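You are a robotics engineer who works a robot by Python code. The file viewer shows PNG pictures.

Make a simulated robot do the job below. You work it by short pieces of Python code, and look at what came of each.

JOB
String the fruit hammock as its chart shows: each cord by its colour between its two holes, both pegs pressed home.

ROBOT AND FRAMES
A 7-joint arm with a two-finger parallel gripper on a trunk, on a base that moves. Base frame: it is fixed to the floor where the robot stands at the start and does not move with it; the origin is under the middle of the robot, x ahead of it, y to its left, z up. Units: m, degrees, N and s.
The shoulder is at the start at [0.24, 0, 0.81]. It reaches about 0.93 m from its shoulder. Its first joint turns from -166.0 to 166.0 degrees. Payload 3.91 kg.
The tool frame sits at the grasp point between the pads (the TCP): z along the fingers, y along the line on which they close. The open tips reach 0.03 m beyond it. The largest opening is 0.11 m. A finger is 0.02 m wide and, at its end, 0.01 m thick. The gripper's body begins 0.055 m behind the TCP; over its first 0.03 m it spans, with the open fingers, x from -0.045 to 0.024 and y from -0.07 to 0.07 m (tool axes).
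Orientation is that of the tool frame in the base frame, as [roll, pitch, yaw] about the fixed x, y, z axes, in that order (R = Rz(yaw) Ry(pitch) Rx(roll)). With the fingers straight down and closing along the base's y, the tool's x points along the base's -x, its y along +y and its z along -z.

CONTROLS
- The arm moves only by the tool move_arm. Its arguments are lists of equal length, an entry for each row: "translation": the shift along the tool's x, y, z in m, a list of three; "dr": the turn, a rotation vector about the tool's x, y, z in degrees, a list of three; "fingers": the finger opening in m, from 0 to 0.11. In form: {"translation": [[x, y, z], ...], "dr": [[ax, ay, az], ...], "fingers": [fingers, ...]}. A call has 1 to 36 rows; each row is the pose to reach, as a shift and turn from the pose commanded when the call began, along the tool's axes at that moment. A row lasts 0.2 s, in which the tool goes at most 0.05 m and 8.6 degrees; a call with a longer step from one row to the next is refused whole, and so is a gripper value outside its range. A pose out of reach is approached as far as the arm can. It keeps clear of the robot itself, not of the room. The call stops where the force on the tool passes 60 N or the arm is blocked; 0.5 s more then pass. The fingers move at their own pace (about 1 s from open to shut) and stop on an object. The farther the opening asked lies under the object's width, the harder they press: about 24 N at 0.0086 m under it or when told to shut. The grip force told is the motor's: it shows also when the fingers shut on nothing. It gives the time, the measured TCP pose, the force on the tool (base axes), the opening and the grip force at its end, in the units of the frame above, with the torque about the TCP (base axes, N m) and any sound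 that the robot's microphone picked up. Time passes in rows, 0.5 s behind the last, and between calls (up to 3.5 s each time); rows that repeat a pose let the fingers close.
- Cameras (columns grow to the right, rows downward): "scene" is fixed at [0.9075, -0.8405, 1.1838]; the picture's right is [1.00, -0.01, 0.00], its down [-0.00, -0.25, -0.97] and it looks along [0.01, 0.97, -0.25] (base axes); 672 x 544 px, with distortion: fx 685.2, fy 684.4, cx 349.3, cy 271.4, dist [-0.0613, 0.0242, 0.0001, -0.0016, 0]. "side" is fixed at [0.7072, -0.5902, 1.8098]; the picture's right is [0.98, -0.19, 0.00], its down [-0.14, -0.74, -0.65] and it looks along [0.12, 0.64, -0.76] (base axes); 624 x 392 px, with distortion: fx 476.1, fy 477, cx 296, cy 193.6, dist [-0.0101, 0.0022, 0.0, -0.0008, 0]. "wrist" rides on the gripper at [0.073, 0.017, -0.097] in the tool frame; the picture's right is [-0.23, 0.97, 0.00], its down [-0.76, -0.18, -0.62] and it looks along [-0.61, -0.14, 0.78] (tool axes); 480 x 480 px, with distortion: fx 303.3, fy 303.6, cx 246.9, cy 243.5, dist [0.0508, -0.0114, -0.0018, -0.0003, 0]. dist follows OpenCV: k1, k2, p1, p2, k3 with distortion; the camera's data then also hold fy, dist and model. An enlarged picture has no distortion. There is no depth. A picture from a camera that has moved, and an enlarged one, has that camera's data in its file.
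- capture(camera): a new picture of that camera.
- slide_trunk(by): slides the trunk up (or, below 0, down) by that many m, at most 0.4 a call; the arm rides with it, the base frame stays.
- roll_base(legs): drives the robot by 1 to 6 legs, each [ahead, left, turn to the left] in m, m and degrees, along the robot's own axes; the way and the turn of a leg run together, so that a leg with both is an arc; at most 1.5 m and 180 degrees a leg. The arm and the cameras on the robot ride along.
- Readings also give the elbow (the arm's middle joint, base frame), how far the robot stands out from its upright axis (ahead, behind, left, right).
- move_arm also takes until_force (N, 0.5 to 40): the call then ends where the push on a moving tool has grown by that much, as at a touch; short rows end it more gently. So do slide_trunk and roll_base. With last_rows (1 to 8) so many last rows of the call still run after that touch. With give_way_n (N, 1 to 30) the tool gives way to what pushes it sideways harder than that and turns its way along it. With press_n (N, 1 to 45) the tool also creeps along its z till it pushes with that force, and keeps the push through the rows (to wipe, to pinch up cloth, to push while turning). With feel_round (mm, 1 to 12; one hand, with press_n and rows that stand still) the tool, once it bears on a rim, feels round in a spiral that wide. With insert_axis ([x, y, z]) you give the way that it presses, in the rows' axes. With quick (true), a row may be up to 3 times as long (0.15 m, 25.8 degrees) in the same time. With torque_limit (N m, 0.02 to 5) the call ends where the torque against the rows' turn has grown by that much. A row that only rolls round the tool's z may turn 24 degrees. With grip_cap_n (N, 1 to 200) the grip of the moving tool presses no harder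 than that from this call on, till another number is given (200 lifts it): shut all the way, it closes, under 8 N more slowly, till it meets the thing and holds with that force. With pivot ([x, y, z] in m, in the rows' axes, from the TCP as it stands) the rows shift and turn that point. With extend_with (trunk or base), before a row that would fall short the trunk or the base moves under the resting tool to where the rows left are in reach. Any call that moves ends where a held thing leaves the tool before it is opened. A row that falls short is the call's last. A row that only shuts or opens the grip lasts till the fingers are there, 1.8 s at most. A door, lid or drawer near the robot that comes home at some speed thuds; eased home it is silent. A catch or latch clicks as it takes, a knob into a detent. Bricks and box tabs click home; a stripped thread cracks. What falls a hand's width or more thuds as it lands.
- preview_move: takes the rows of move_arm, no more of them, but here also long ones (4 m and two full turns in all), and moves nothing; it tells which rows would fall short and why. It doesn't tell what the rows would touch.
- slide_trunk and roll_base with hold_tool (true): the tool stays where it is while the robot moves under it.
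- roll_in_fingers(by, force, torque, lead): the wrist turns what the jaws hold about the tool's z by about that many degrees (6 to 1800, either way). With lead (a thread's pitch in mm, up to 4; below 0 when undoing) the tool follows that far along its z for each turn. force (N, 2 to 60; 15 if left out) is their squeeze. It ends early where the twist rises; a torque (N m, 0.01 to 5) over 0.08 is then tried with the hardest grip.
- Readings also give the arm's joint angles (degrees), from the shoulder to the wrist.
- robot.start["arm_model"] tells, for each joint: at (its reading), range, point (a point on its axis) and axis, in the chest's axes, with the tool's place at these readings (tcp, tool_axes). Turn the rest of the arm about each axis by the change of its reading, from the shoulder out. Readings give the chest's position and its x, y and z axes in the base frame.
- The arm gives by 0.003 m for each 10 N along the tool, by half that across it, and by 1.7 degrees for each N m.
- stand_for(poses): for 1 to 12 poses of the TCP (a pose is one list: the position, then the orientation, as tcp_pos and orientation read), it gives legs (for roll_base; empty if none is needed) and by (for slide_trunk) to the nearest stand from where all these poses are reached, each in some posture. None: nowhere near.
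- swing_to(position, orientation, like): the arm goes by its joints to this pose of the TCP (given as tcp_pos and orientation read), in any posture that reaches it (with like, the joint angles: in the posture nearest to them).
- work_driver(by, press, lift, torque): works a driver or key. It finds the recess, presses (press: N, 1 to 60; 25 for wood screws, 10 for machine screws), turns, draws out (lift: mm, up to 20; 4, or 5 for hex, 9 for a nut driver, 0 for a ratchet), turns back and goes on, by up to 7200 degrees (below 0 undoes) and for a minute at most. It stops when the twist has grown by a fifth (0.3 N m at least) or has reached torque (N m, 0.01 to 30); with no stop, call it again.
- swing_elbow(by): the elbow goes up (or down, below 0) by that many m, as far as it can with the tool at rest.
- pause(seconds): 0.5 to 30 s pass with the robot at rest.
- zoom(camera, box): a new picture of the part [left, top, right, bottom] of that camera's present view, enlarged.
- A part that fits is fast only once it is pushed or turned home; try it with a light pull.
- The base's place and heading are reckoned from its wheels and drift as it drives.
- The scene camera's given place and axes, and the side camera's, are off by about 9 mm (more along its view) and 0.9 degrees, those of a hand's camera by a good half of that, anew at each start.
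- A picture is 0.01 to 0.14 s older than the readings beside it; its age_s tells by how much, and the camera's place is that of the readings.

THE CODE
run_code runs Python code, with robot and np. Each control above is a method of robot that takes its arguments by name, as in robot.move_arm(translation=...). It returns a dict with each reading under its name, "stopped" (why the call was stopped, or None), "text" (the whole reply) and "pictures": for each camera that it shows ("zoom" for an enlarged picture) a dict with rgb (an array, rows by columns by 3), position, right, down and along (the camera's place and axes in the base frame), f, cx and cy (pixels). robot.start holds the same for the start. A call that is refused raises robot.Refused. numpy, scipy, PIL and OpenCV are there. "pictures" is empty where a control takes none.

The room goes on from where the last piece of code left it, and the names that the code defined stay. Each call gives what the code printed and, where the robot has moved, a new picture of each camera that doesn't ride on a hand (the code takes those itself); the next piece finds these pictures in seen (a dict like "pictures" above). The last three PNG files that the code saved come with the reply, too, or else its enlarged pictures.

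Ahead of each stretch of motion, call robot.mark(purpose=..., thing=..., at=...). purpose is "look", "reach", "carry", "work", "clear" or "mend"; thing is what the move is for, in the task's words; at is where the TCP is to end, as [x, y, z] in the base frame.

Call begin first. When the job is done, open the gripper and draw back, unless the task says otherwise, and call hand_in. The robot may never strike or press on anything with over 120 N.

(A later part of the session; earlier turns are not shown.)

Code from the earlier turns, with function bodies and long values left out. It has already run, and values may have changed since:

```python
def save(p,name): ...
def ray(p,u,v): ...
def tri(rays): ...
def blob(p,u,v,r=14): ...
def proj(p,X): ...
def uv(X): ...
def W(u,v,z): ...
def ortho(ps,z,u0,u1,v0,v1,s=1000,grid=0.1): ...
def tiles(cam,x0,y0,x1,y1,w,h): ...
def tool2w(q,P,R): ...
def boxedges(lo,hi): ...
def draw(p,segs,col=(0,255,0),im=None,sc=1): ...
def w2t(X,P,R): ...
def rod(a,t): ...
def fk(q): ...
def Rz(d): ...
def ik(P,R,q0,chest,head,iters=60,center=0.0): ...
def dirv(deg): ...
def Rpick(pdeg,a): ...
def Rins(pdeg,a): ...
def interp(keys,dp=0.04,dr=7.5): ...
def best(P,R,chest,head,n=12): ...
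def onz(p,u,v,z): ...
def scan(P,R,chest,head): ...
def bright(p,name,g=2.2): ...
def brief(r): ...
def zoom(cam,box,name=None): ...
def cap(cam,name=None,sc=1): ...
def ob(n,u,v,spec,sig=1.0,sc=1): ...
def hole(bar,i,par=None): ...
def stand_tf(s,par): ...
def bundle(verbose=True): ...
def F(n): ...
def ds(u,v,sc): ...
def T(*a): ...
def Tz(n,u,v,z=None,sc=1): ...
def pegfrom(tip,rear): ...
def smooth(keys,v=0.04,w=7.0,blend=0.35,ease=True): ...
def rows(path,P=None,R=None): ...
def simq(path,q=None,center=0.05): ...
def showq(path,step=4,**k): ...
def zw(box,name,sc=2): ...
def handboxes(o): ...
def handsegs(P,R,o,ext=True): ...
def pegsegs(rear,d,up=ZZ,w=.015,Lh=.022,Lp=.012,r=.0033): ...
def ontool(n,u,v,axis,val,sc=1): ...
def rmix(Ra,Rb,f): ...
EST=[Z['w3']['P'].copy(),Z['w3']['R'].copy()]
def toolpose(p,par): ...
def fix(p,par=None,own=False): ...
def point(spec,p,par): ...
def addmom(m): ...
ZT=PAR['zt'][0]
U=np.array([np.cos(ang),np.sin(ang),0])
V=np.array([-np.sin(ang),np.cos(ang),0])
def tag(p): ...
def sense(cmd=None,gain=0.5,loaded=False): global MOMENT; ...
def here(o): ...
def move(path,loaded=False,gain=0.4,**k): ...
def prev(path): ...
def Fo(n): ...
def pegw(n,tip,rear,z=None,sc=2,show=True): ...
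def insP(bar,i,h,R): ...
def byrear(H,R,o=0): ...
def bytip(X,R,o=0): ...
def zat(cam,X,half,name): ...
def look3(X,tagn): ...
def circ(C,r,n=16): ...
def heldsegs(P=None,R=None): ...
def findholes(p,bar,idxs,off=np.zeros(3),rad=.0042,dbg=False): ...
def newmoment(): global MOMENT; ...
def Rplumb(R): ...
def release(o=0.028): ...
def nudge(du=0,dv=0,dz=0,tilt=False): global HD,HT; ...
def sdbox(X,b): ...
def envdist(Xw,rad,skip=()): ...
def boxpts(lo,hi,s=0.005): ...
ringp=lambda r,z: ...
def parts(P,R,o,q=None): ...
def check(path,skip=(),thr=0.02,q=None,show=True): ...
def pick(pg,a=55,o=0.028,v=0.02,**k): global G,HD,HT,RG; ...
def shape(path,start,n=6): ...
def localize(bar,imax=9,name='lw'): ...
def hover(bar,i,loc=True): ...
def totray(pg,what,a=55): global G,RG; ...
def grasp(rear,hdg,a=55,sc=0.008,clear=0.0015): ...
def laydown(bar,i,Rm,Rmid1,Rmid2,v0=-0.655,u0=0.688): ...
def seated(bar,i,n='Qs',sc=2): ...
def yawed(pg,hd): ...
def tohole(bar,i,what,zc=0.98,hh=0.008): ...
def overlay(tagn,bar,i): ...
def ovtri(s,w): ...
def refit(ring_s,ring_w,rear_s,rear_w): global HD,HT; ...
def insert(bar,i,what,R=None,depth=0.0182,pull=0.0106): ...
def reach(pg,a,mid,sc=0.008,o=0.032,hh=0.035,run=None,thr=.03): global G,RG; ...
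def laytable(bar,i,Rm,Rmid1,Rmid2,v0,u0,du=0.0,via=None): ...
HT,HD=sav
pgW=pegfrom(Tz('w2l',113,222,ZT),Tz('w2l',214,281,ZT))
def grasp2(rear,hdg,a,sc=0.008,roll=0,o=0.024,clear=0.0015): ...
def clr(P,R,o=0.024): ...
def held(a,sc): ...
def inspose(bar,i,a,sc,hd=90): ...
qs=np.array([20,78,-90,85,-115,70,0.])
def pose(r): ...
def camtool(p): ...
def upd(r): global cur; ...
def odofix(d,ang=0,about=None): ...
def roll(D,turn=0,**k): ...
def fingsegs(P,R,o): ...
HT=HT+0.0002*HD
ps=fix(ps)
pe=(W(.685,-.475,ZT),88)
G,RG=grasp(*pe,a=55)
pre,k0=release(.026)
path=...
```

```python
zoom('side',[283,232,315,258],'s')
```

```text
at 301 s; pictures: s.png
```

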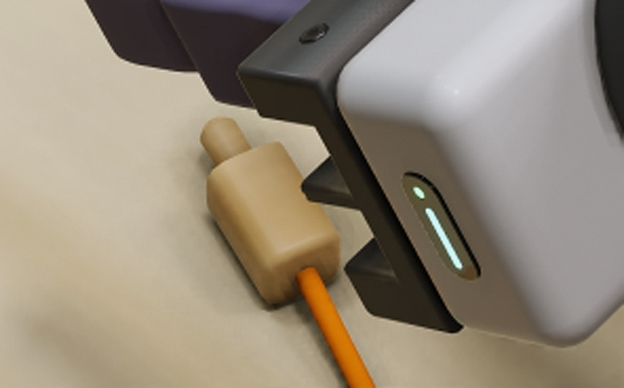

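```python
pe=pegfrom(Tz('s',216,127,ZT),Tz('s',307,275,ZT));print(uv(pe[0]),pe[1:]); print('wrist rear',uv(onz(Fo('pw'),*ds(527,697,2),ZT)))
sav=(HT.copy(),HD.copy())
for a in (45,48,51,54):
    G_,R_=grasp(*pe[:2],a=a,sc=.007);print(a,end=' ')
    check(smooth([here(.032),(G_+[0,0,.035],R_,.03),(G_,R_,.028)],v=.03),thr=.04)
    Pi,Ri=inspose(1,5,a,.007);print('   insF',end=' ');check([(Pi+[0,0,.03],Ri,0)]*2+[(Pi,Ri,0),(Pi,Ri,.028)],thr=.03,q=qs)
```

```text
[ 0.69132868 -0.47853727  0.80758581] (np.float64(66.38530090258752), np.float64(0.03390837568909249))
wrist rear [ 0.69109726 -0.4766367   0.80758581]
45 rows 6 close: finger-table 2mm@5
  q end [ 62.  71. -93. 100. -66.  74. -73.] min margins [102.  51.  54.  46.  98.  21.  88.] max err 0.0 max step 6.0 elbow end [ 0.27 -0.58  0.98]
   insF rows 4 close: finger-peg1_5 -1mm@2, finger-barB 0mm@2, cam-peg1_1 6mm@2, finger-peg1_7 14mm@2, cam-barB 24mm@2, body-peg1_3 29mm@2
  q end [  30.   97. -107.   67. -123.   77.  -84.] min margins [133.  24.  39.  65.  41.  37.  86.] max err 0.0 max step 3.0 elbow end [ 0.46 -0.56  1.13]
48 rows 6 close: finger-table 2mm@5, wrist-barF 32mm@5, body-table 39mm@5
  q end [ 62.  70. -93.  99. -64.  75. -75.] min margins [102.  52.  54.  47. 100.  21.  88.] max err 0.0 max step 6.0 elbow end [ 0.27 -0.58  0.97]
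   insF rows 4 close: finger-peg1_5 -1mm@2, finger-barB 1mm@2, cam-peg1_1 13mm@2, finger-peg1_7 14mm@2
  q end [  30.   97. -106.   66. -120.   77.  -87.] min margins [133.  24.  41.  64.  44.  37.  83.] max err 0.0 max step 3.0 elbow end [ 0.46 -0.56  1.13]
51 rows 6 close: finger-table 2mm@5, wrist-barF 22mm@5, body-table 34mm@5, wrist-postF 37mm@5, wrist-peg0_3 37mm@5, body-barF 37mm@5, fore-barF 39mm@5
  q end [ 63.  68. -92.  97. -63.  76. -77.] min margins [101.  52.  55.  48. 101.  21.  88.] max err 0.0 max step 6.0 elbow end [ 0.27 -0.57  0.97]
   insF rows 4 close: finger-peg1_5 -1mm@2, finger-barB 2mm@2, finger-peg1_7 14mm@2, cam-peg1_1 20mm@2
  q end [  30.   96. -104.   64. -118.   77.  -90.] min margins [133.  25.  42.  62.  46.  36.  81.] max err 0.0 max step 2.0 elbow end [ 0.46 -0.56  1.13]
54 rows 6 close: finger-table 2mm@5, wrist-barF 12mm@5, wrist-postF 26mm@5, wrist-peg0_3 26mm@5, body-table 29mm@5, fore-barF 30mm@5, body-barF 30mm@5, body-postF 40mm@5
  q end [ 63.  67. -92.  96. -61.  77. -79.] min margins [101.  52.  55.  49. 103.  21.  88.] max err 0.0 max step 6.0 elbow end [ 0.27 -0.57  0.96]
   insF rows 4 close: finger-peg1_5 -1mm@2, finger-barB 3mm@2, finger-peg1_7 14mm@2, cam-peg1_1 28mm@2
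  q end [  30.   96. -103.   62. -115.   78.  -93.] min margins [134.  25.  44.  60.  49.  36.  78.] max err 0.0 max step 2.0 elbow end [ 0.46 -0.56  1.13]
at 301 s; pictures: none, as the robot has not moved
```

```python
A=52;SC=0.005
G,RG=grasp(*pe[:2],a=A,sc=SC)
path=smooth([here(.032),(G+[0,0,.055],RG,.032),(G+[0,0,.032],RG,.032)],v=.03);check(path,thr=.04)
move(path,gain=.7);zw([165,130,355,320],'pw')
check(smooth([here(.03),(G,RG,.028)],v=.02),thr=.04)
```

```text
rows 6 close: finger-table 34mm@5
  q end [ 63.  71. -90.  99. -59.  77. -76.] min margins [101.  52.  57.  48. 105.  20.  88.] max err 0.0 max step 5.0 elbow end [ 0.27 -0.58  0.98]
t 302.4 stop None uvz [ 0.6849 -0.4901  0.8595] ori [180.0, -52.4, 106.4] F [-0.3, 0.2, 0.0] Tq [0.0, 0.0, 0.01] open 0.0318 grip 0.0
   q [62.5, 65.2, -85.7, 98.4, -64.1, 81.3, -73.6] elbow [ 0.27 -0.57  0.95] chest [0.2883, 0.0088, 1.1007] base [0.1495, 0.0106, -0.2]
   tcp-cmd [-1.4 -0.2 -0.4] cam-cmd [ 0.9  0.3 -0.9] rot [ 0.42 -0.17  0.23]
rows 3 close: finger-table 2mm@2, wrist-barF 19mm@2, wrist-peg0_3 31mm@2, body-table 32mm@2, wrist-postF 33mm@2, body-barF 33mm@2, fore-barF 33mm@2
  q end [ 63.  65. -90.  97. -65.  79. -77.] min margins [101.  59.  57.  49.  99.  34.  95.] max err 0.0 max step 2.0 elbow end [ 0.27 -0.56  0.95]
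at 302 s; pictures: scene, side, pw.png
```

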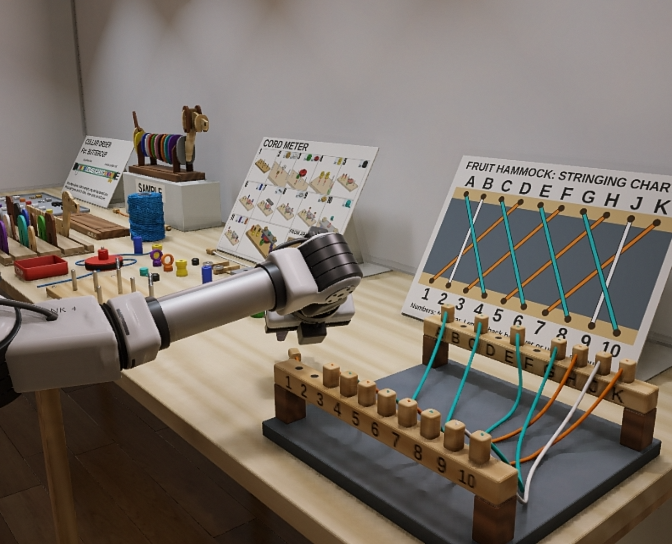

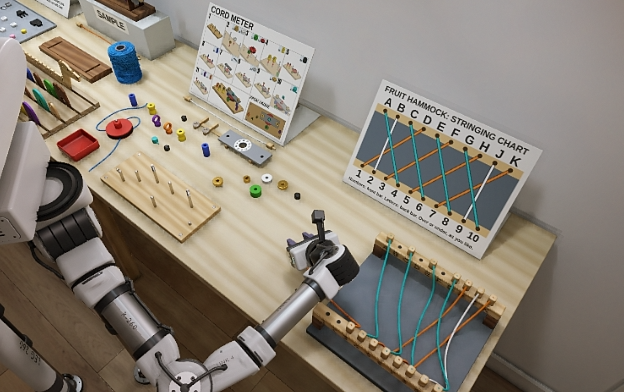

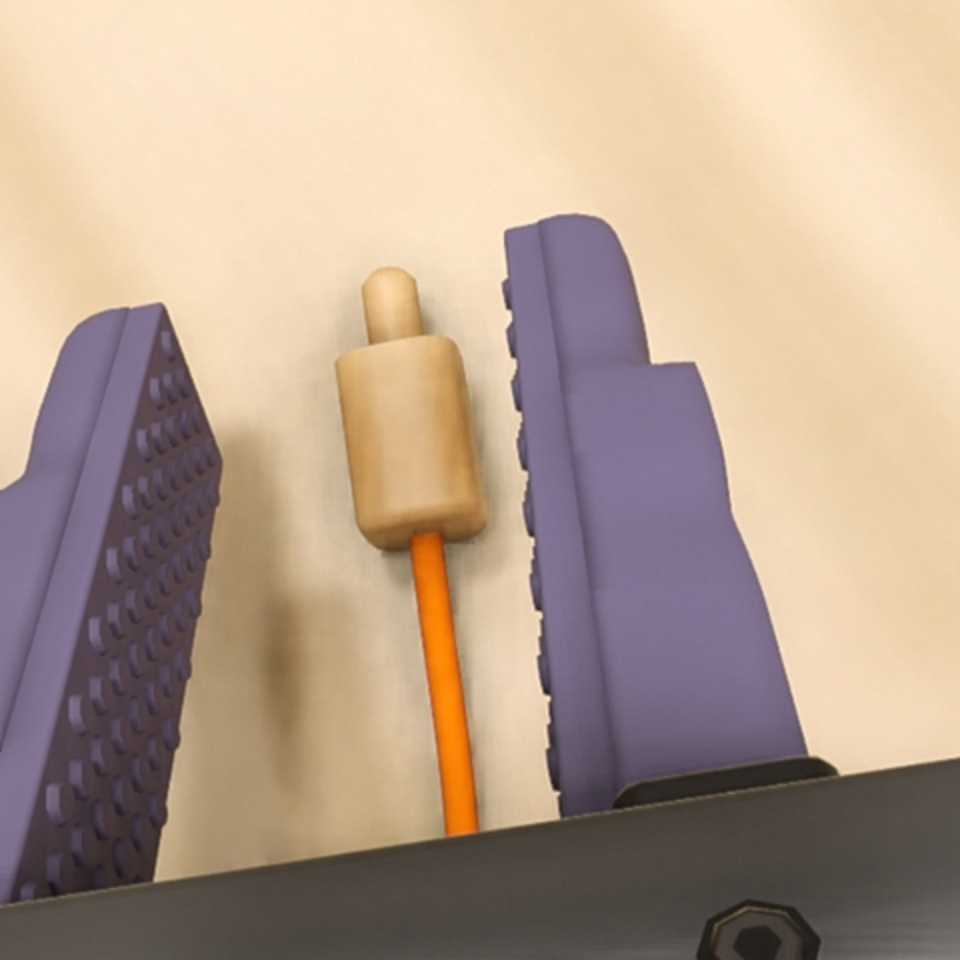

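```python
pgn=pegw('pw',(388,272),(426,536))
pick(pgn,A,sc=SC);RI=Rins(90,A)
H=hole(1,5)
k=[here(0),(EST[0]+[0,0,.075]-0.005*V,rmix(EST[1],RI,.08),0),byrear(W(.70,-.62,.975),rmix(EST[1],RI,.4)),byrear(W(.745,-.77,.985),rmix(EST[1],RI,.8)),bytip(H+[0,0,.05]-.004*U,RI),bytip(H+[0,0,.008],RI)]
pp=smooth(k,v=0.035,w=7.8);check(pp,thr=.035)
print(max(np.linalg.norm(P+R@(HT-.034*HD)-hole(0,2)-[0,0,.022]) for P,R,_ in pp))
```

```text
peg [ 0.6913 -0.4776  0.8076] [6.64264e+01 3.42000e-02]
t 304.1 stop None uvz [ 0.6859 -0.4899  0.828 ] ori [-179.8, -51.9, 106.1] F [-0.3, -0.5, 0.2] Tq [0.02, -0.01, 0.01] open 0.0139 grip 24.3
   q [62.5, 63.3, -88.1, 96.7, -66.3, 80.4, -76.0] elbow [ 0.27 -0.56  0.94] chest [0.2883, 0.0088, 1.1006] base [0.1495, 0.0106, -0.2]
   >> mean force: [-0.08, -0.14, 0.1]
   tcp-cmd [-0.4 -0.8  0.1] cam-cmd [0.3 0.2 0.1] rot [-0.1   0.14  0.1 ]
HT [0.0129 0.0003 0.0496]
rows 17 close: finger-peg1_5 10mm@16, finger-table 18mm@0, finger-peg1_7 21mm@16, finger-barB 25mm@16
  q end [  31.   98. -102.   63. -116.   79.  -92.] min margins [101.  21.  45.  46.  48.  25.  77.] max err 0.0 max step 7.0 elbow end [ 0.46 -0.56  1.14]
0.27931355366792526
at 304 s; pictures: scene, side, hw.png
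```

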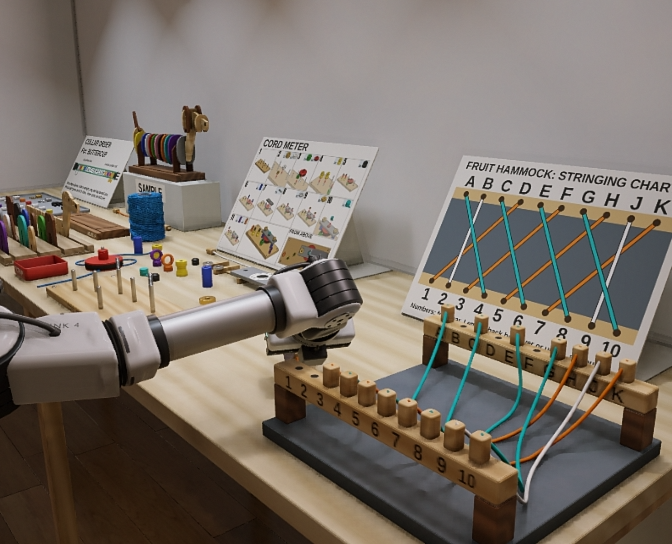

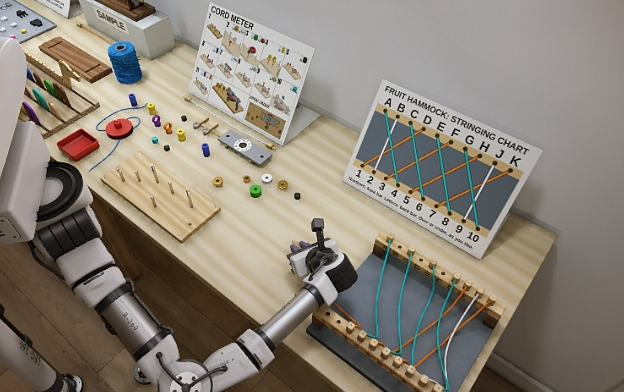

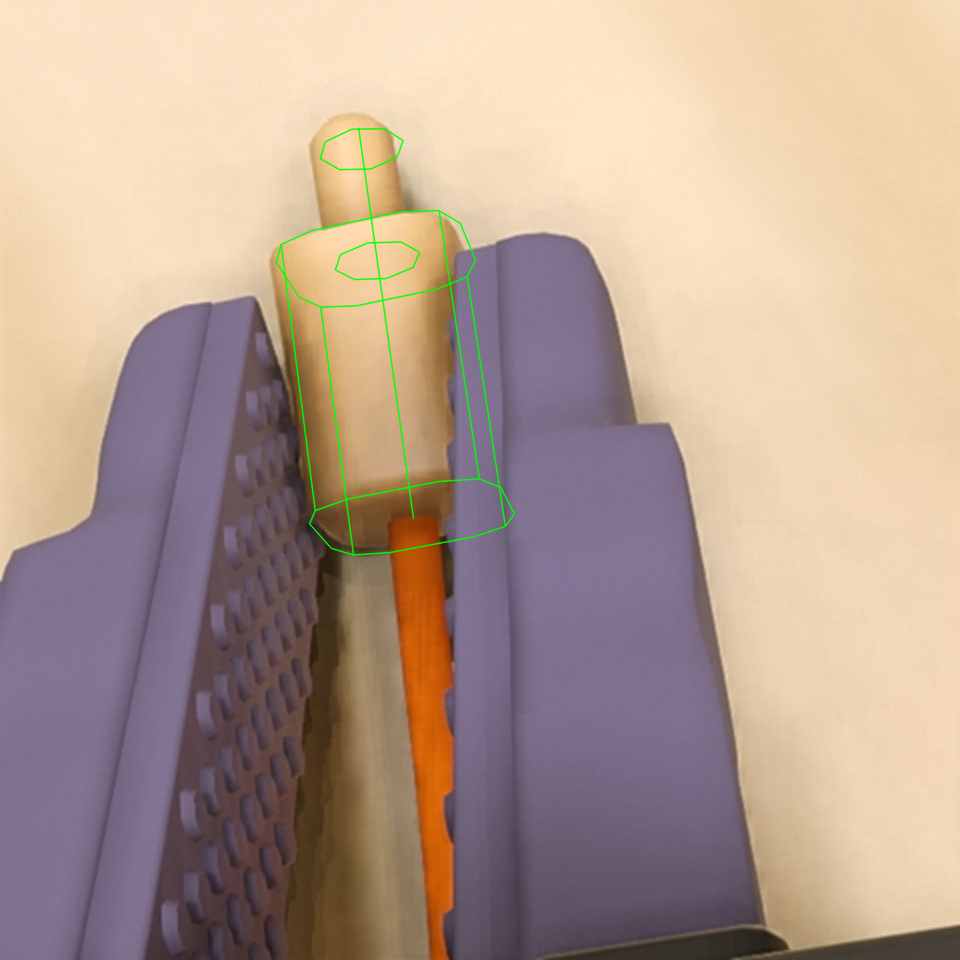

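```python
robot.mark(purpose='carry',thing='orange cord 3-F, peg to hole F',at=bytip(H-[0,0,.012],RI)[0].round(3).tolist())
move(pp);hover(1,5)
```

```text
t 308.0 stop None uvz [ 0.8051 -0.7792  0.9428] ori [-179.8, 38.1, 130.2] F [0.3, 0.1, -1.4] Tq [-0.01, -0.02, 0.01] open 0.0138 grip 23.8
   q [30.4, 98.1, -103.0, 63.3, -115.3, 78.5, -92.2] elbow [ 0.46 -0.57  1.15] chest [0.2883, 0.0089, 1.1007] base [0.1495, 0.0106, -0.2]
   tcp-cmd [-0.6 -0.9  2.4] cam-cmd [0.6 1.6 1.5] rot [-0.07  0.2   0.22]
   holes [3] shift mm [-0.02 -0.01  0.02] res [-0.  0. -0. -0.  0.]
tip-hole mm [-0.05  0.1   8.81] axis [-0.001 -0.001 -1.   ]
at 308 s; pictures: scene, side, Qd.png, ov.png
```

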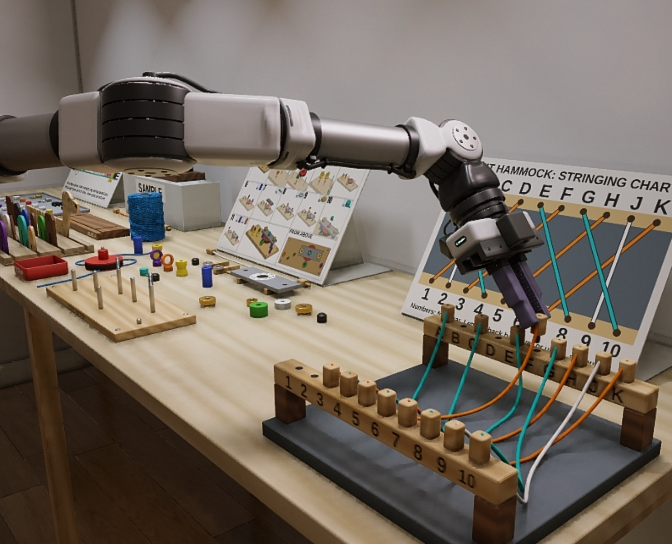

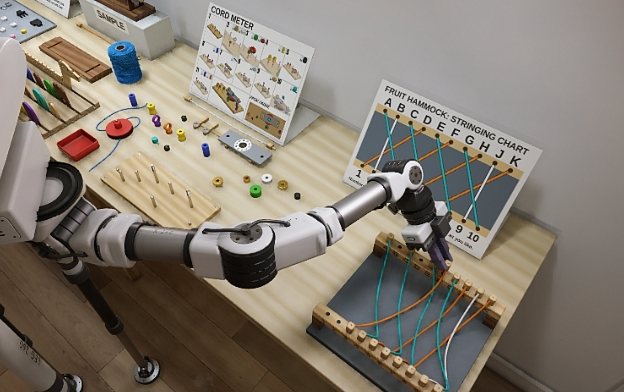

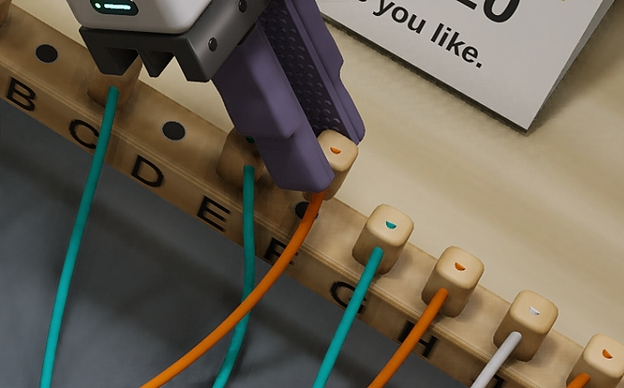

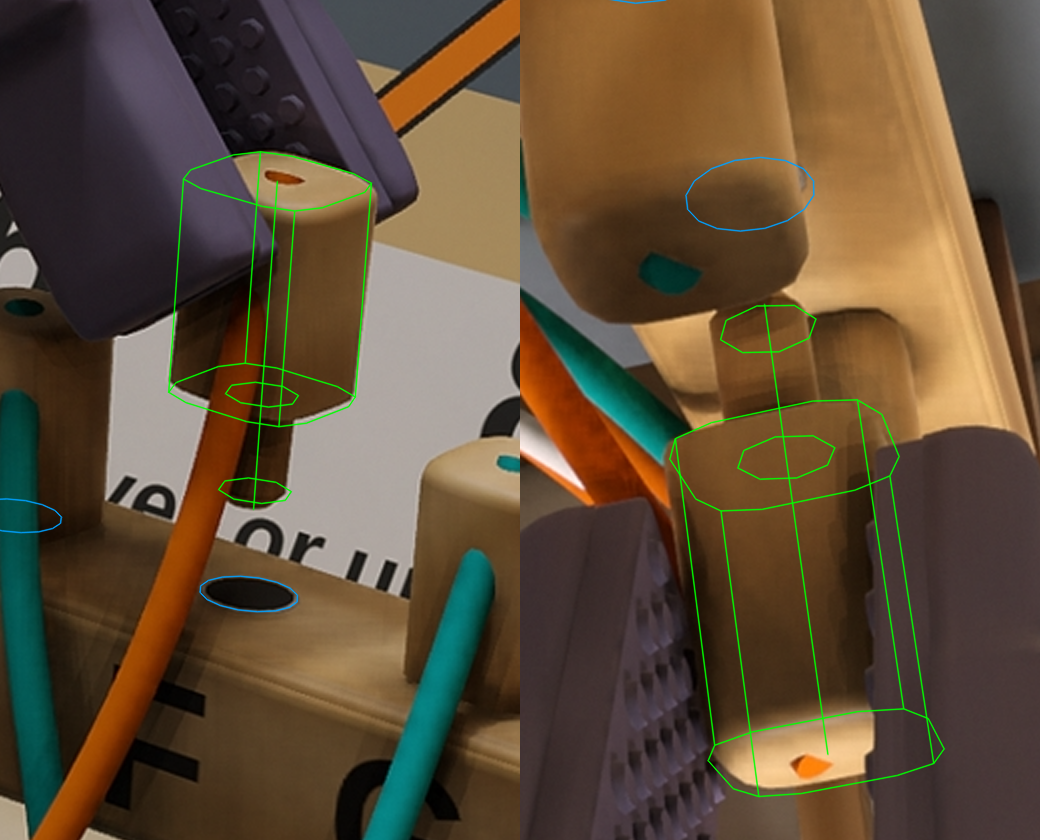

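```python
nudge(-0.3,0.0,0)
r=insert(1,5,'orange cord 3-F, peg into F')
```

```text
rows 1 close: finger-peg1_5 -1mm@0, finger-barB 4mm@0, finger-peg1_7 14mm@0
  q end [  30.   96. -104.   63. -117.   77.  -91.] min margins [134.  28.  43.  61.  47.  38.  81.] max err 0.0 max step 0 elbow end [ 0.46 -0.56  1.13]
t 310.6 stop None uvz [ 0.8058 -0.7792  0.9205] ori [-179.5, 37.7, 130.1] F [-2.9, 0.0, -5.1] Tq [0.08, 0.13, -0.02] open 0.0138 grip 24.3
   q [30.0, 96.5, -104.1, 62.7, -115.8, 77.4, -91.5] elbow [ 0.46 -0.57  1.13] chest [0.2885, 0.0087, 1.1004] base [0.1494, 0.0106, -0.2]
    heard snap
   >> mean force: [-2.19, -0.15, -4.26] | heard: snap
   tcp-cmd [-0.3 -0.9 -1.3] cam-cmd [ 0.7 -0.3 -2.1] rot [0.34 0.36 0.06]
tip-hole mm [ -0.1   -0.33 -12.39] F [-1.8  1.3 -4.3]
at 311 s; pictures: scene, side, Qs.png
```

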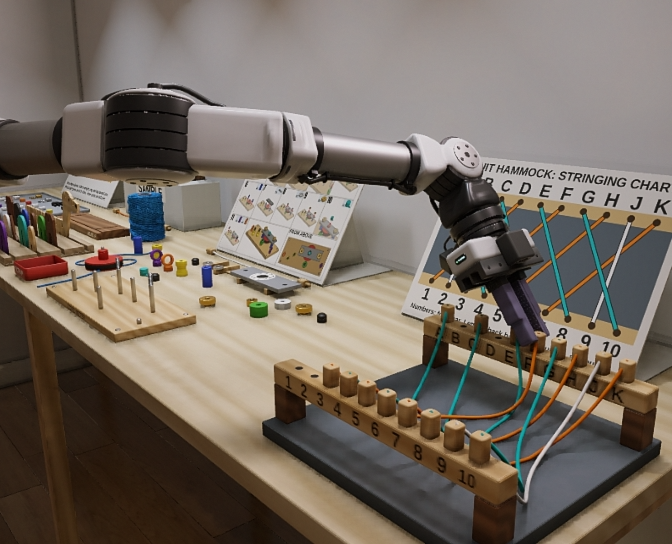

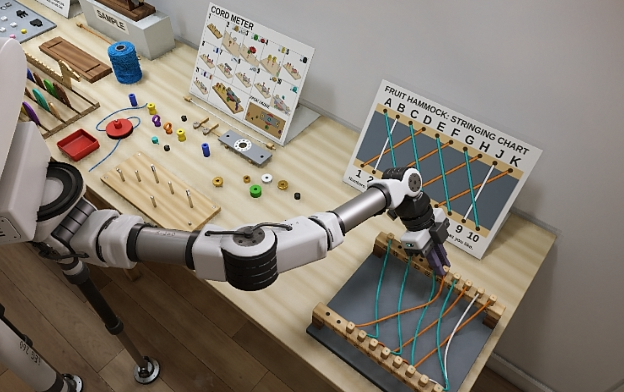

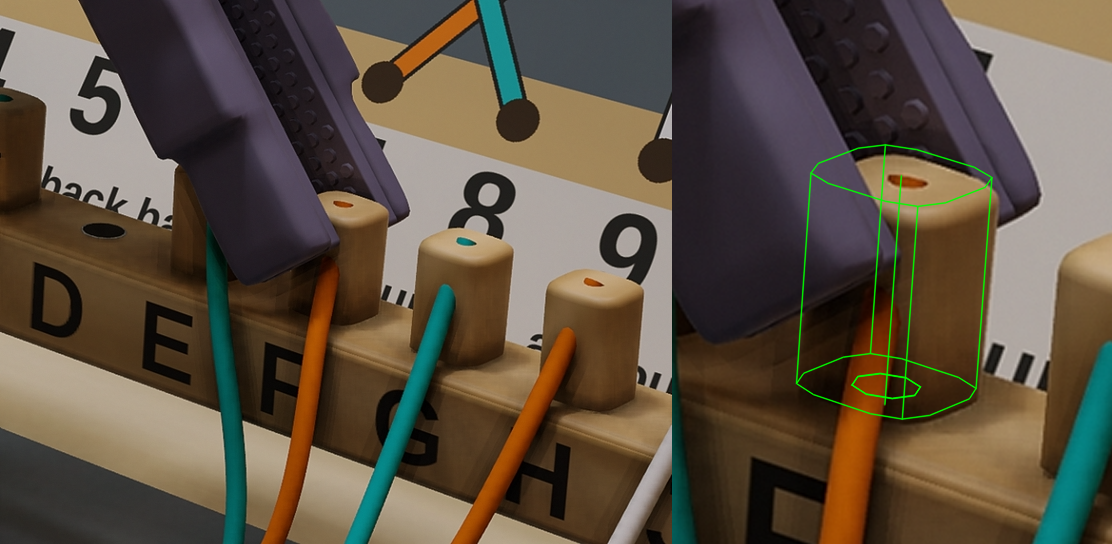

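```python
A=30;SC=0.0012
pw_=yawed(pgW,88.5)
G,RG=grasp(*pw_,a=A,sc=SC);pre,k0=release(.026)
path=smooth([k0,(EST[0]+[0,0,.07]+.008*V,EST[1],.026),(W(.79,-.55,1.04),Rpick(85,-18),.026),(W(.85,0.0,1.03),Rpick(86,22),.026),(G+[0,0,.12]-.012*U,RG,.026),(G+[0,0,.045],RG,.026)],v=0.046,w=7.8)
check(path+smooth([path[-1],(G,RG,.022)]),thr=.05);prev(pre+path+[(G,RG,.022)])
```

```text
rows 29 close: finger-table 2mm@28, finger-chart2 6mm@28, body-chart2 8mm@28, finger-peg1_6 10mm@0, finger-peg1_5 12mm@0, finger-peg1_7 26mm@0, finger-barB 29mm@0, cam-peg1_1 49mm@0, finger-peg1_8 49mm@0
  q end [-46.  79. -82.  41. -82.  65. -47.] min margins [118.  17.  44.  39.  49.  16.  79.] max err 0.0 max step 10.0 elbow end [ 0.65 -0.17  1.04]
30 every row is in reach
at 311 s; pictures: scene, side
```

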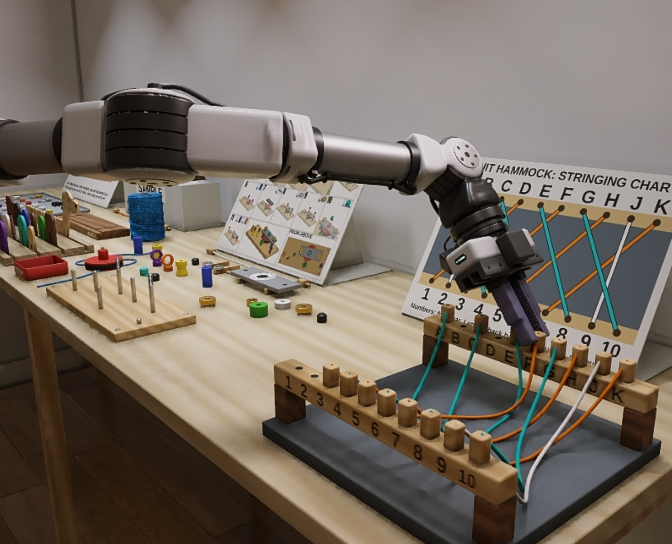

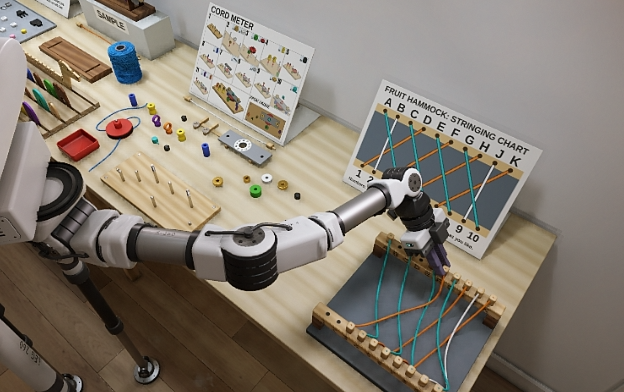

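```python
robot.mark(purpose='reach',thing='white cord 2-B, left peg',at=G.round(3).tolist())
move(pre+path,gain=0.7);zw([165,110,375,320],'pw');zat('scene',G+[0,0,.06],60,'g1')
```

```text
t 318.5 stop None uvz [0.9302 0.1739 0.8753] ori [-180.0, -29.7, 128.1] F [0.7, -0.3, -0.2] Tq [-0.01, 0.01, 0.0] open 0.0261 grip 0.1
   q [-45.4, 83.2, -83.4, 42.0, -78.8, 67.4, -45.3] elbow [ 0.66 -0.17  1.06] chest [0.2883, 0.0088, 1.1006] base [0.1495, 0.0106, -0.2]
   tcp-cmd [ 3.6  0.3 -2.3] cam-cmd [ 2.2  1.  -2. ] rot [-0.3   0.03 -0.18]
at 318 s; pictures: scene, side, pw.png, g1.png
```

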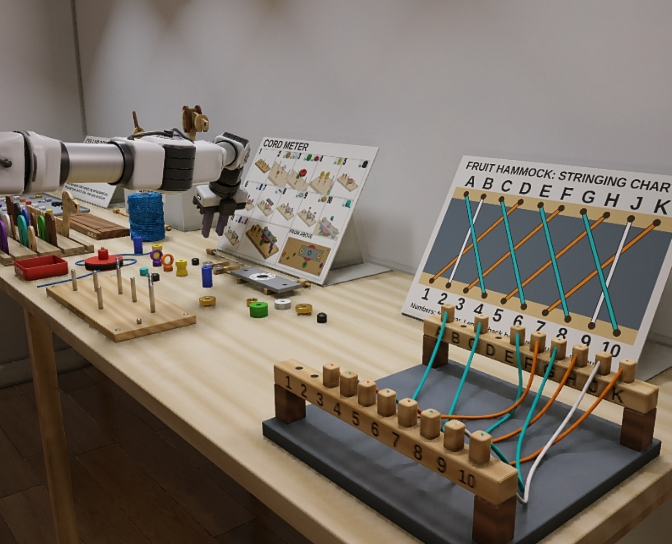

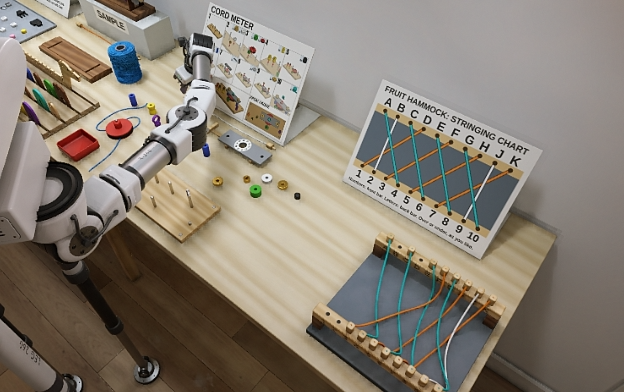

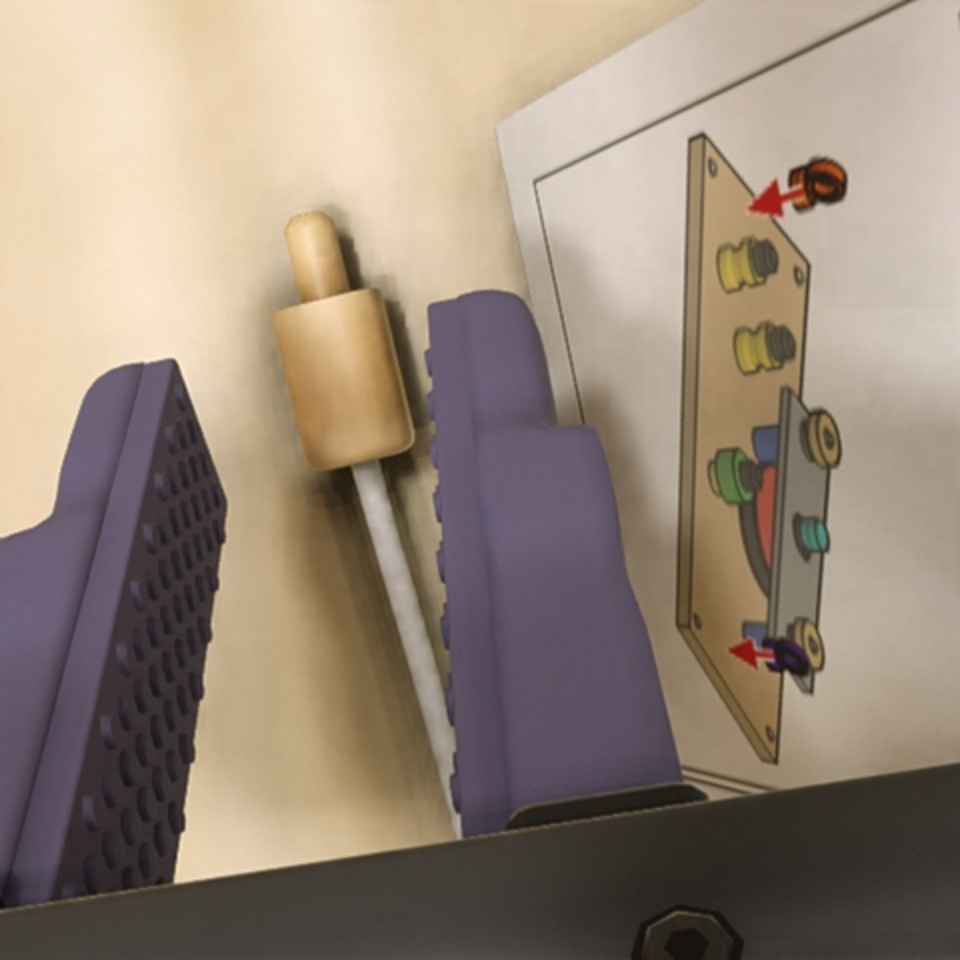

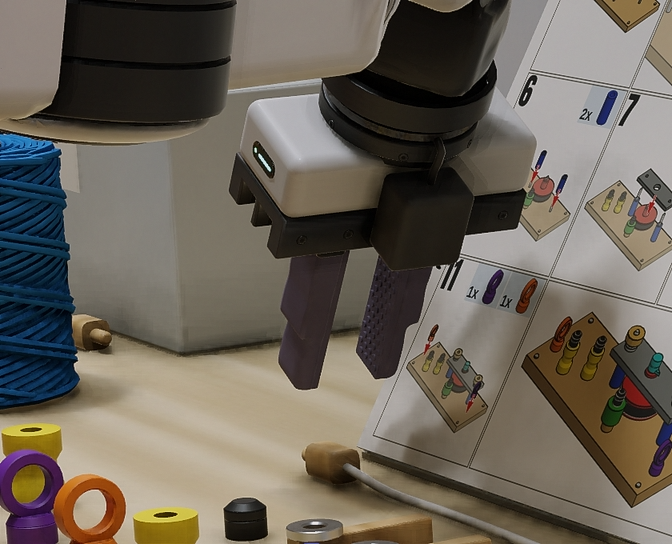

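```python
pgn=pegw('pw',(308,214),(364,465))
c,e=T('pw',ds(497,125,2),'g1',(357,448)) if False else (None,None)
for z in (0.803,0.806): print('corner wrist',uv(onz(Fo('pw'),*ds(497,125,2),z)).round(4),'edge',uv(onz(Fo('pw'),*ds(527,280,2),z)).round(4),'scene',uv(onz(F('g1'),357,448,z)).round(4))
# chart's left edge in the scene picture, on the plane v=0.216
def onv(p,x,y,v):
    a=p['position'];b=onz(p,x,y,0.0);t=(v-a@V)/((b-a)@V);return a+t*(b-a)
for xy in((357,448),(418,320),(548,5)): print(uv(onv(F('g1'),*xy,0.216)).round(4))
G,RG=grasp(*yawed(pgn,pgn[1]-1.5),a=A,sc=.0006)
check(smooth([here(.026),(G+[0,0,.018],RG,.022),(G,RG,.022)],v=.012),thr=.04)
```

```text
peg [0.9266 0.181  0.8076] [8.97303e+01 3.50000e-02]
corner wrist [0.9542 0.2214 0.803 ] edge [0.9539 0.2003 0.803 ] scene [0.9586 0.2257 0.803 ]
corner wrist [0.9542 0.2209 0.806 ] edge [0.9539 0.2001 0.806 ] scene [0.9523 0.2142 0.806 ]
[0.9533 0.216  0.8055]
[0.9869 0.216  0.8581]
[1.0603 0.216  0.9904]
rows 5 close: finger-table 2mm@4, finger-chart2 7mm@4, body-chart2 9mm@4
  q end [-46.  79. -83.  42. -81.  65. -46.] min margins [118.  41.  64.  40.  83.  48. 126.] max err 0.0 max step 1.0 elbow end [ 0.65 -0.17  1.04]
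at 318 s; pictures: none, as the robot has not moved
```

```python
pg2=yawed(pgn,pgn[1]-1.0)
pick(pg2,A,o=0.022,v=0.011,sc=0.0006);RI=Rins(90,A)
zat('scene',G+[0,0,.03],60,'g1')
```

```text
t 320.6 stop None uvz [0.927  0.1748 0.8298] ori [179.7, -30.0, 128.8] F [0.9, -0.1, -0.2] Tq [0.0, -0.01, -0.01] open 0.014 grip 24.2
   q [-46.0, 79.7, -84.1, 40.6, -79.4, 64.2, -47.9] elbow [ 0.65 -0.17  1.04] chest [0.2883, 0.0088, 1.1006] base [0.1495, 0.0106, -0.2]
   >> mean force: [-0.23, -0.17, 0.03]
   tcp-cmd [ 0.8 -0.5 -2.8] cam-cmd [ 1.5 -0.9 -2.2] rot [ 0.1  -0.25  0.12]
HT [0.0224 0.0003 0.0418]
at 321 s; pictures: scene, side, hw.png, g1.png
```

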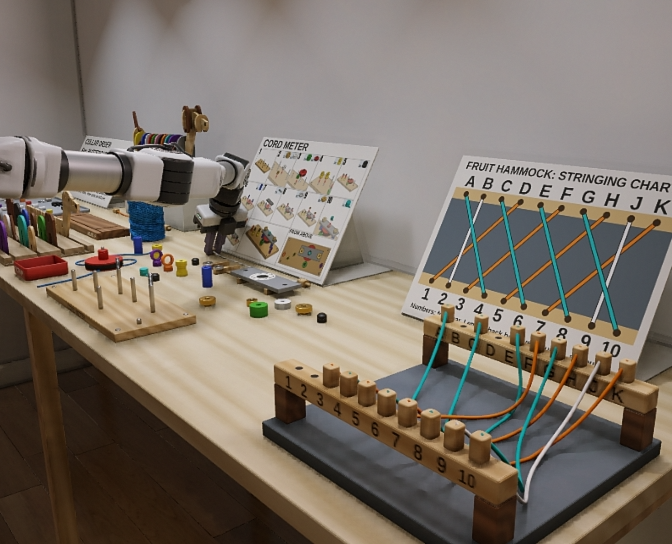

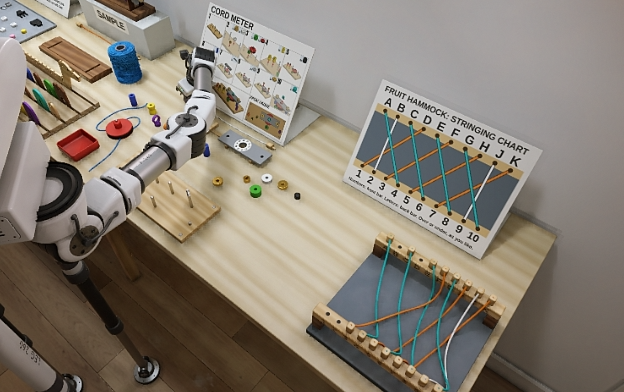

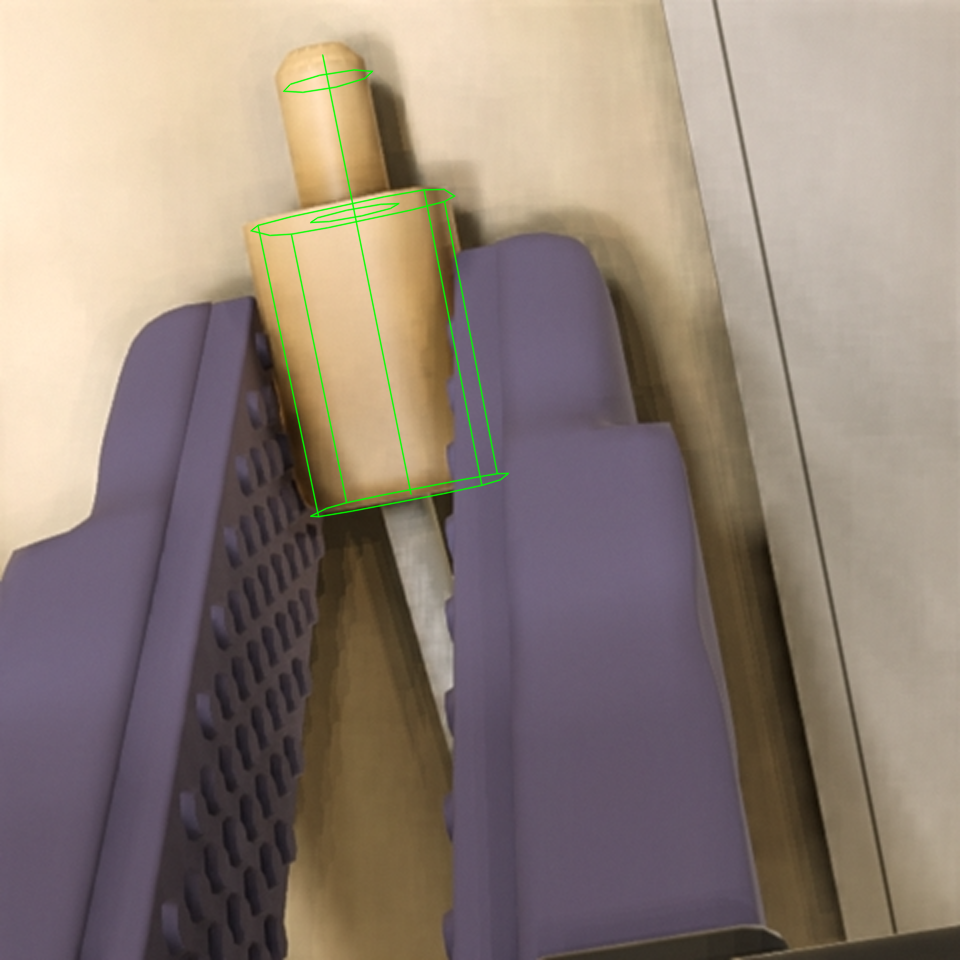

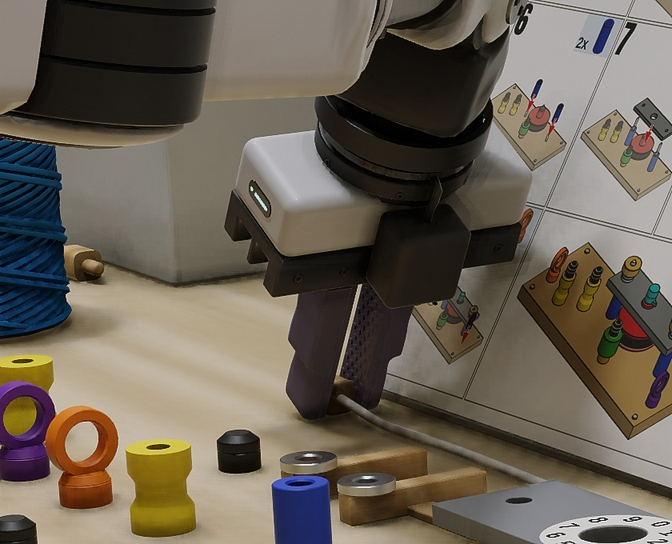

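```python
r0=EST[0]+EST[1]@(HT-0.034*HD);print(uv(r0))
Rm=Rpick(28,42)
k=[here(0),byrear(r0+[0,0,.04]-.004*V-.002*U,EST[1]),byrear(W(.924,.145,.92),Rpick(84,31)),byrear(W(.925,.07,1.035),Rpick(72,34)),byrear(W(.927,-.05,1.12),Rpick(55,38)),byrear(W(.928,-.15,1.16),Rpick(40,41)),byrear(W(.926,-.175,1.225),Rpick(32,42)),byrear(W(.80,-.31,1.225),Rm),byrear(W(.71,-.41,1.20),Rm),byrear(W(.71,-.41,1.187),Rm)]
pl=shape(smooth(k,v=0.036,w=7,ease=False),here(0));ql=check(pl,thr=.04);prev(pl)
print([uv(P+R@(HT-.034*HD)).round(3).tolist() for P,R,_ in pl])
```

```text
[0.92709318 0.18126052 0.80685212]
rows 31 close: finger-table 7mm@0, body-chart2 11mm@0, finger-chart2 11mm@0
  q end [ 53.  93. -49. 114. -69.  83.   2.] min margins [111.  22.  63.  33.  78.  30. 125.] max err 0.0 max step 5.0 elbow end [ 0.32 -0.6   1.14]
31 every row is in reach
[[0.927, 0.181, 0.813], [0.926, 0.178, 0.824], [0.926, 0.173, 0.841], [0.925, 0.165, 0.862], [0.925, 0.154, 0.889], [0.925, 0.14, 0.92], [0.924, 0.122, 0.951], [0.925, 0.103, 0.98], [0.925, 0.082, 1.007], [0.925, 0.058, 1.032], [0.926, 0.033, 1.056], [0.926, 0.006, 1.078], [0.926, -0.023, 1.097], [0.927, -0.053, 1.114], [0.927, -0.083, 1.132], [0.927, -0.11, 1.152], [0.925, -0.135, 1.171], [0.919, -0.16, 1.188], [0.909, -0.183, 1.202], [0.894, -0.205, 1.214], [0.876, -0.228, 1.222], [0.854, -0.252, 1.224], [0.83, -0.278, 1.223], [0.806, -0.304, 1.221], [0.783, -0.329, 1.217], [0.761, -0.354, 1.211], [0.743, -0.373, 1.205], [0.729, -0.389, 1.199], [0.719, -0.4, 1.194], [0.712, -0.407, 1.19], [0.71, -0.41, 1.187]]
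at 321 s; pictures: scene, side
```

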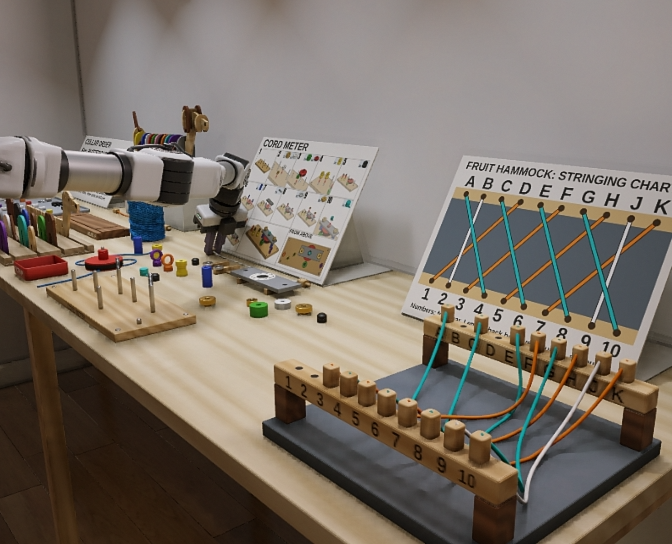

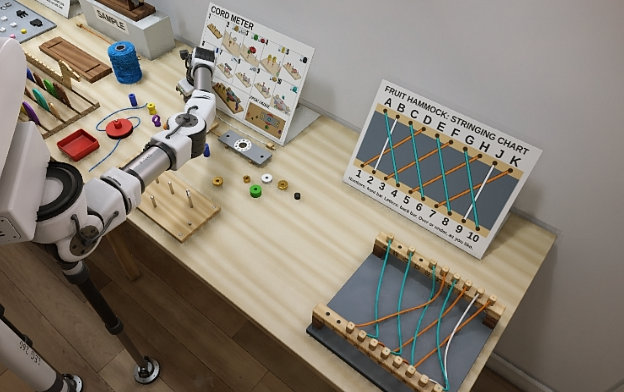

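```python
k[6]=byrear(W(.929,-.175,1.243),Rpick(32,42));k[7]=byrear(W(.80,-.31,1.235),Rm)
pl=shape(smooth(k,v=0.036,w=7,ease=False),here(0));ql=check(pl,thr=.04)
t=robot.preview_move(**rows(pl,*EST))['text'];print(t)
if 'every row' in t:
    robot.mark(purpose='carry',thing='white cord 2-B, peg to hole 2',at=bytip(hole(0,1)-[0,0,.012],RI)[0].round(3).tolist())
    move(pl);zoom('side',[170,75,320,260],'s')
```

```text
rows 32 close: finger-table 7mm@0, body-chart2 11mm@0, finger-chart2 11mm@0
  q end [ 53.  93. -49. 114. -69.  83.   2.] min margins [111.  21.  63.  33.  78.  29. 125.] max err 0.0 max step 5.0 elbow end [ 0.32 -0.6   1.14]
every row is in reach
t 327.4 stop None uvz [ 0.6993 -0.415   1.2105] ori [179.9, -42.1, 68.2] F [-0.1, -0.3, 0.6] Tq [0.02, 0.04, 0.02] open 0.014 grip 24.1
   q [52.0, 92.2, -48.1, 114.6, -69.4, 84.2, 2.3] elbow [ 0.32 -0.6   1.14] chest [0.2883, 0.0088, 1.101] base [0.1495, 0.0106, -0.2]
   tcp-cmd [-0.6 -0.   0.4] cam-cmd [-1.6 -0.5  1.1] rot [-0.03 -0.2   0.3 ]
at 328 s; pictures: scene, side, s.png
```

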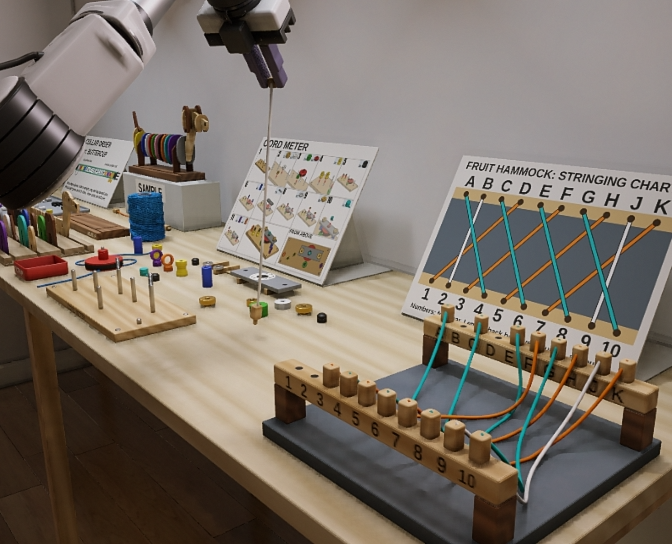

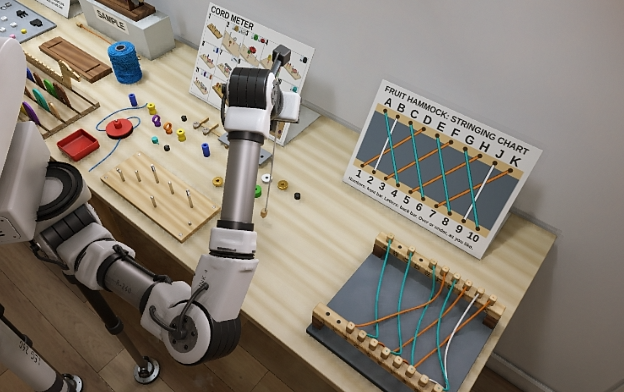

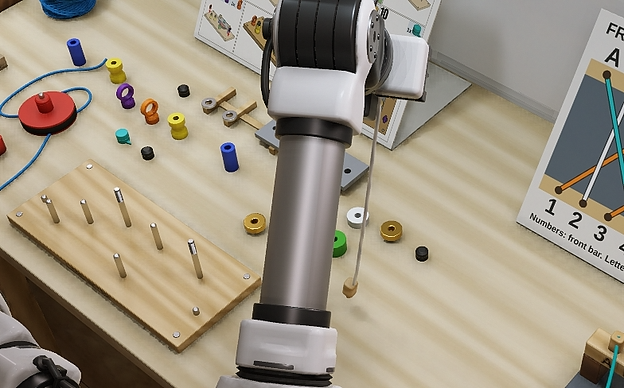

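```python
zat('scene',W(.72,-.36,.85),110,'s');zat('side',W(.70,-.41,.85),60,'s3')
```

```text
at 331 s; pictures: s.png, s3.png
```

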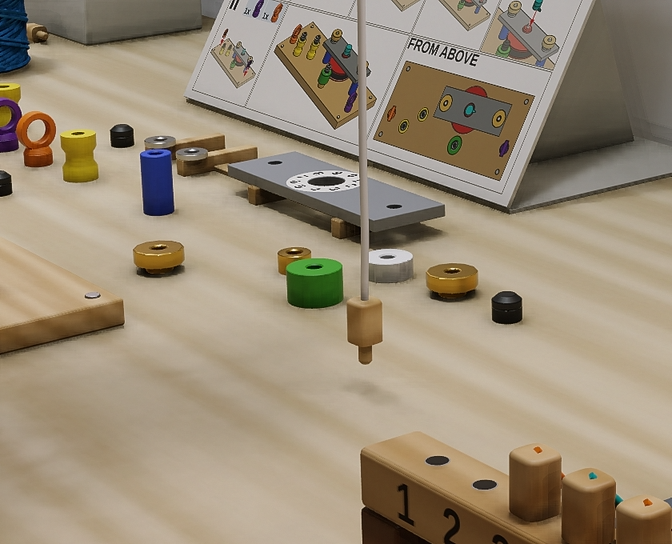

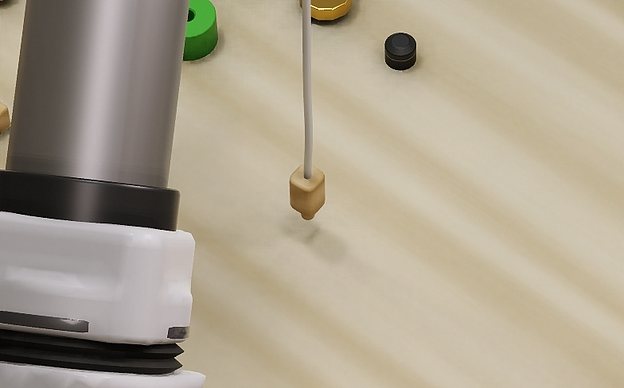

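```python
kk=laytable(0,1,Rm,Rpick(48,22),Rpick(72,-12),-0.41,0.71,du=0.0,via=W(.645,-.675,.985))
pp=smooth(kk,v=0.035,w=7.8);check(pp,thr=.04)
move(pp);hover(0,1)
zoom('scene',[255,315,345,390],'s')
```

```text
rows 20 close: finger-peg0_3 22mm@19, finger-barF 24mm@19
  q end [  63.  107. -110.  131. -142.   95.  -55.] min margins [100.  12.  37.  16.  22.  12. 101.] max err 0.0 max step 11.0 elbow end [ 0.26 -0.58  1.2 ]
t 335.3 stop None uvz [ 0.5649 -0.6607  0.9327] ori [-179.9, 59.8, 129.6] F [0.7, 0.3, -0.2] Tq [0.02, -0.02, 0.03] open 0.014 grip 24.9
   q [62.7, 108.4, -111.1, 130.7, -140.9, 95.0, -53.8] elbow [ 0.26 -0.59  1.2 ] chest [0.2883, 0.0088, 1.1007] base [0.1495, 0.0106, -0.2]
   tcp-cmd [-1.3  0.8 -0.9] cam-cmd [ 0.5  1.9 -0.8] rot [ 0.19  0.05 -0.24]
   holes [0, 1] shift mm [-0.01 -0.13  0.3 ] res [ 0.   0.1 -0.  -0.1  0.1 -0.1  0.2]
tip-hole mm [-0.22  0.45  7.92] axis [-0.     0.001 -1.   ]
at 335 s; pictures: scene, side, Qd.png, ov.png, s.png
```

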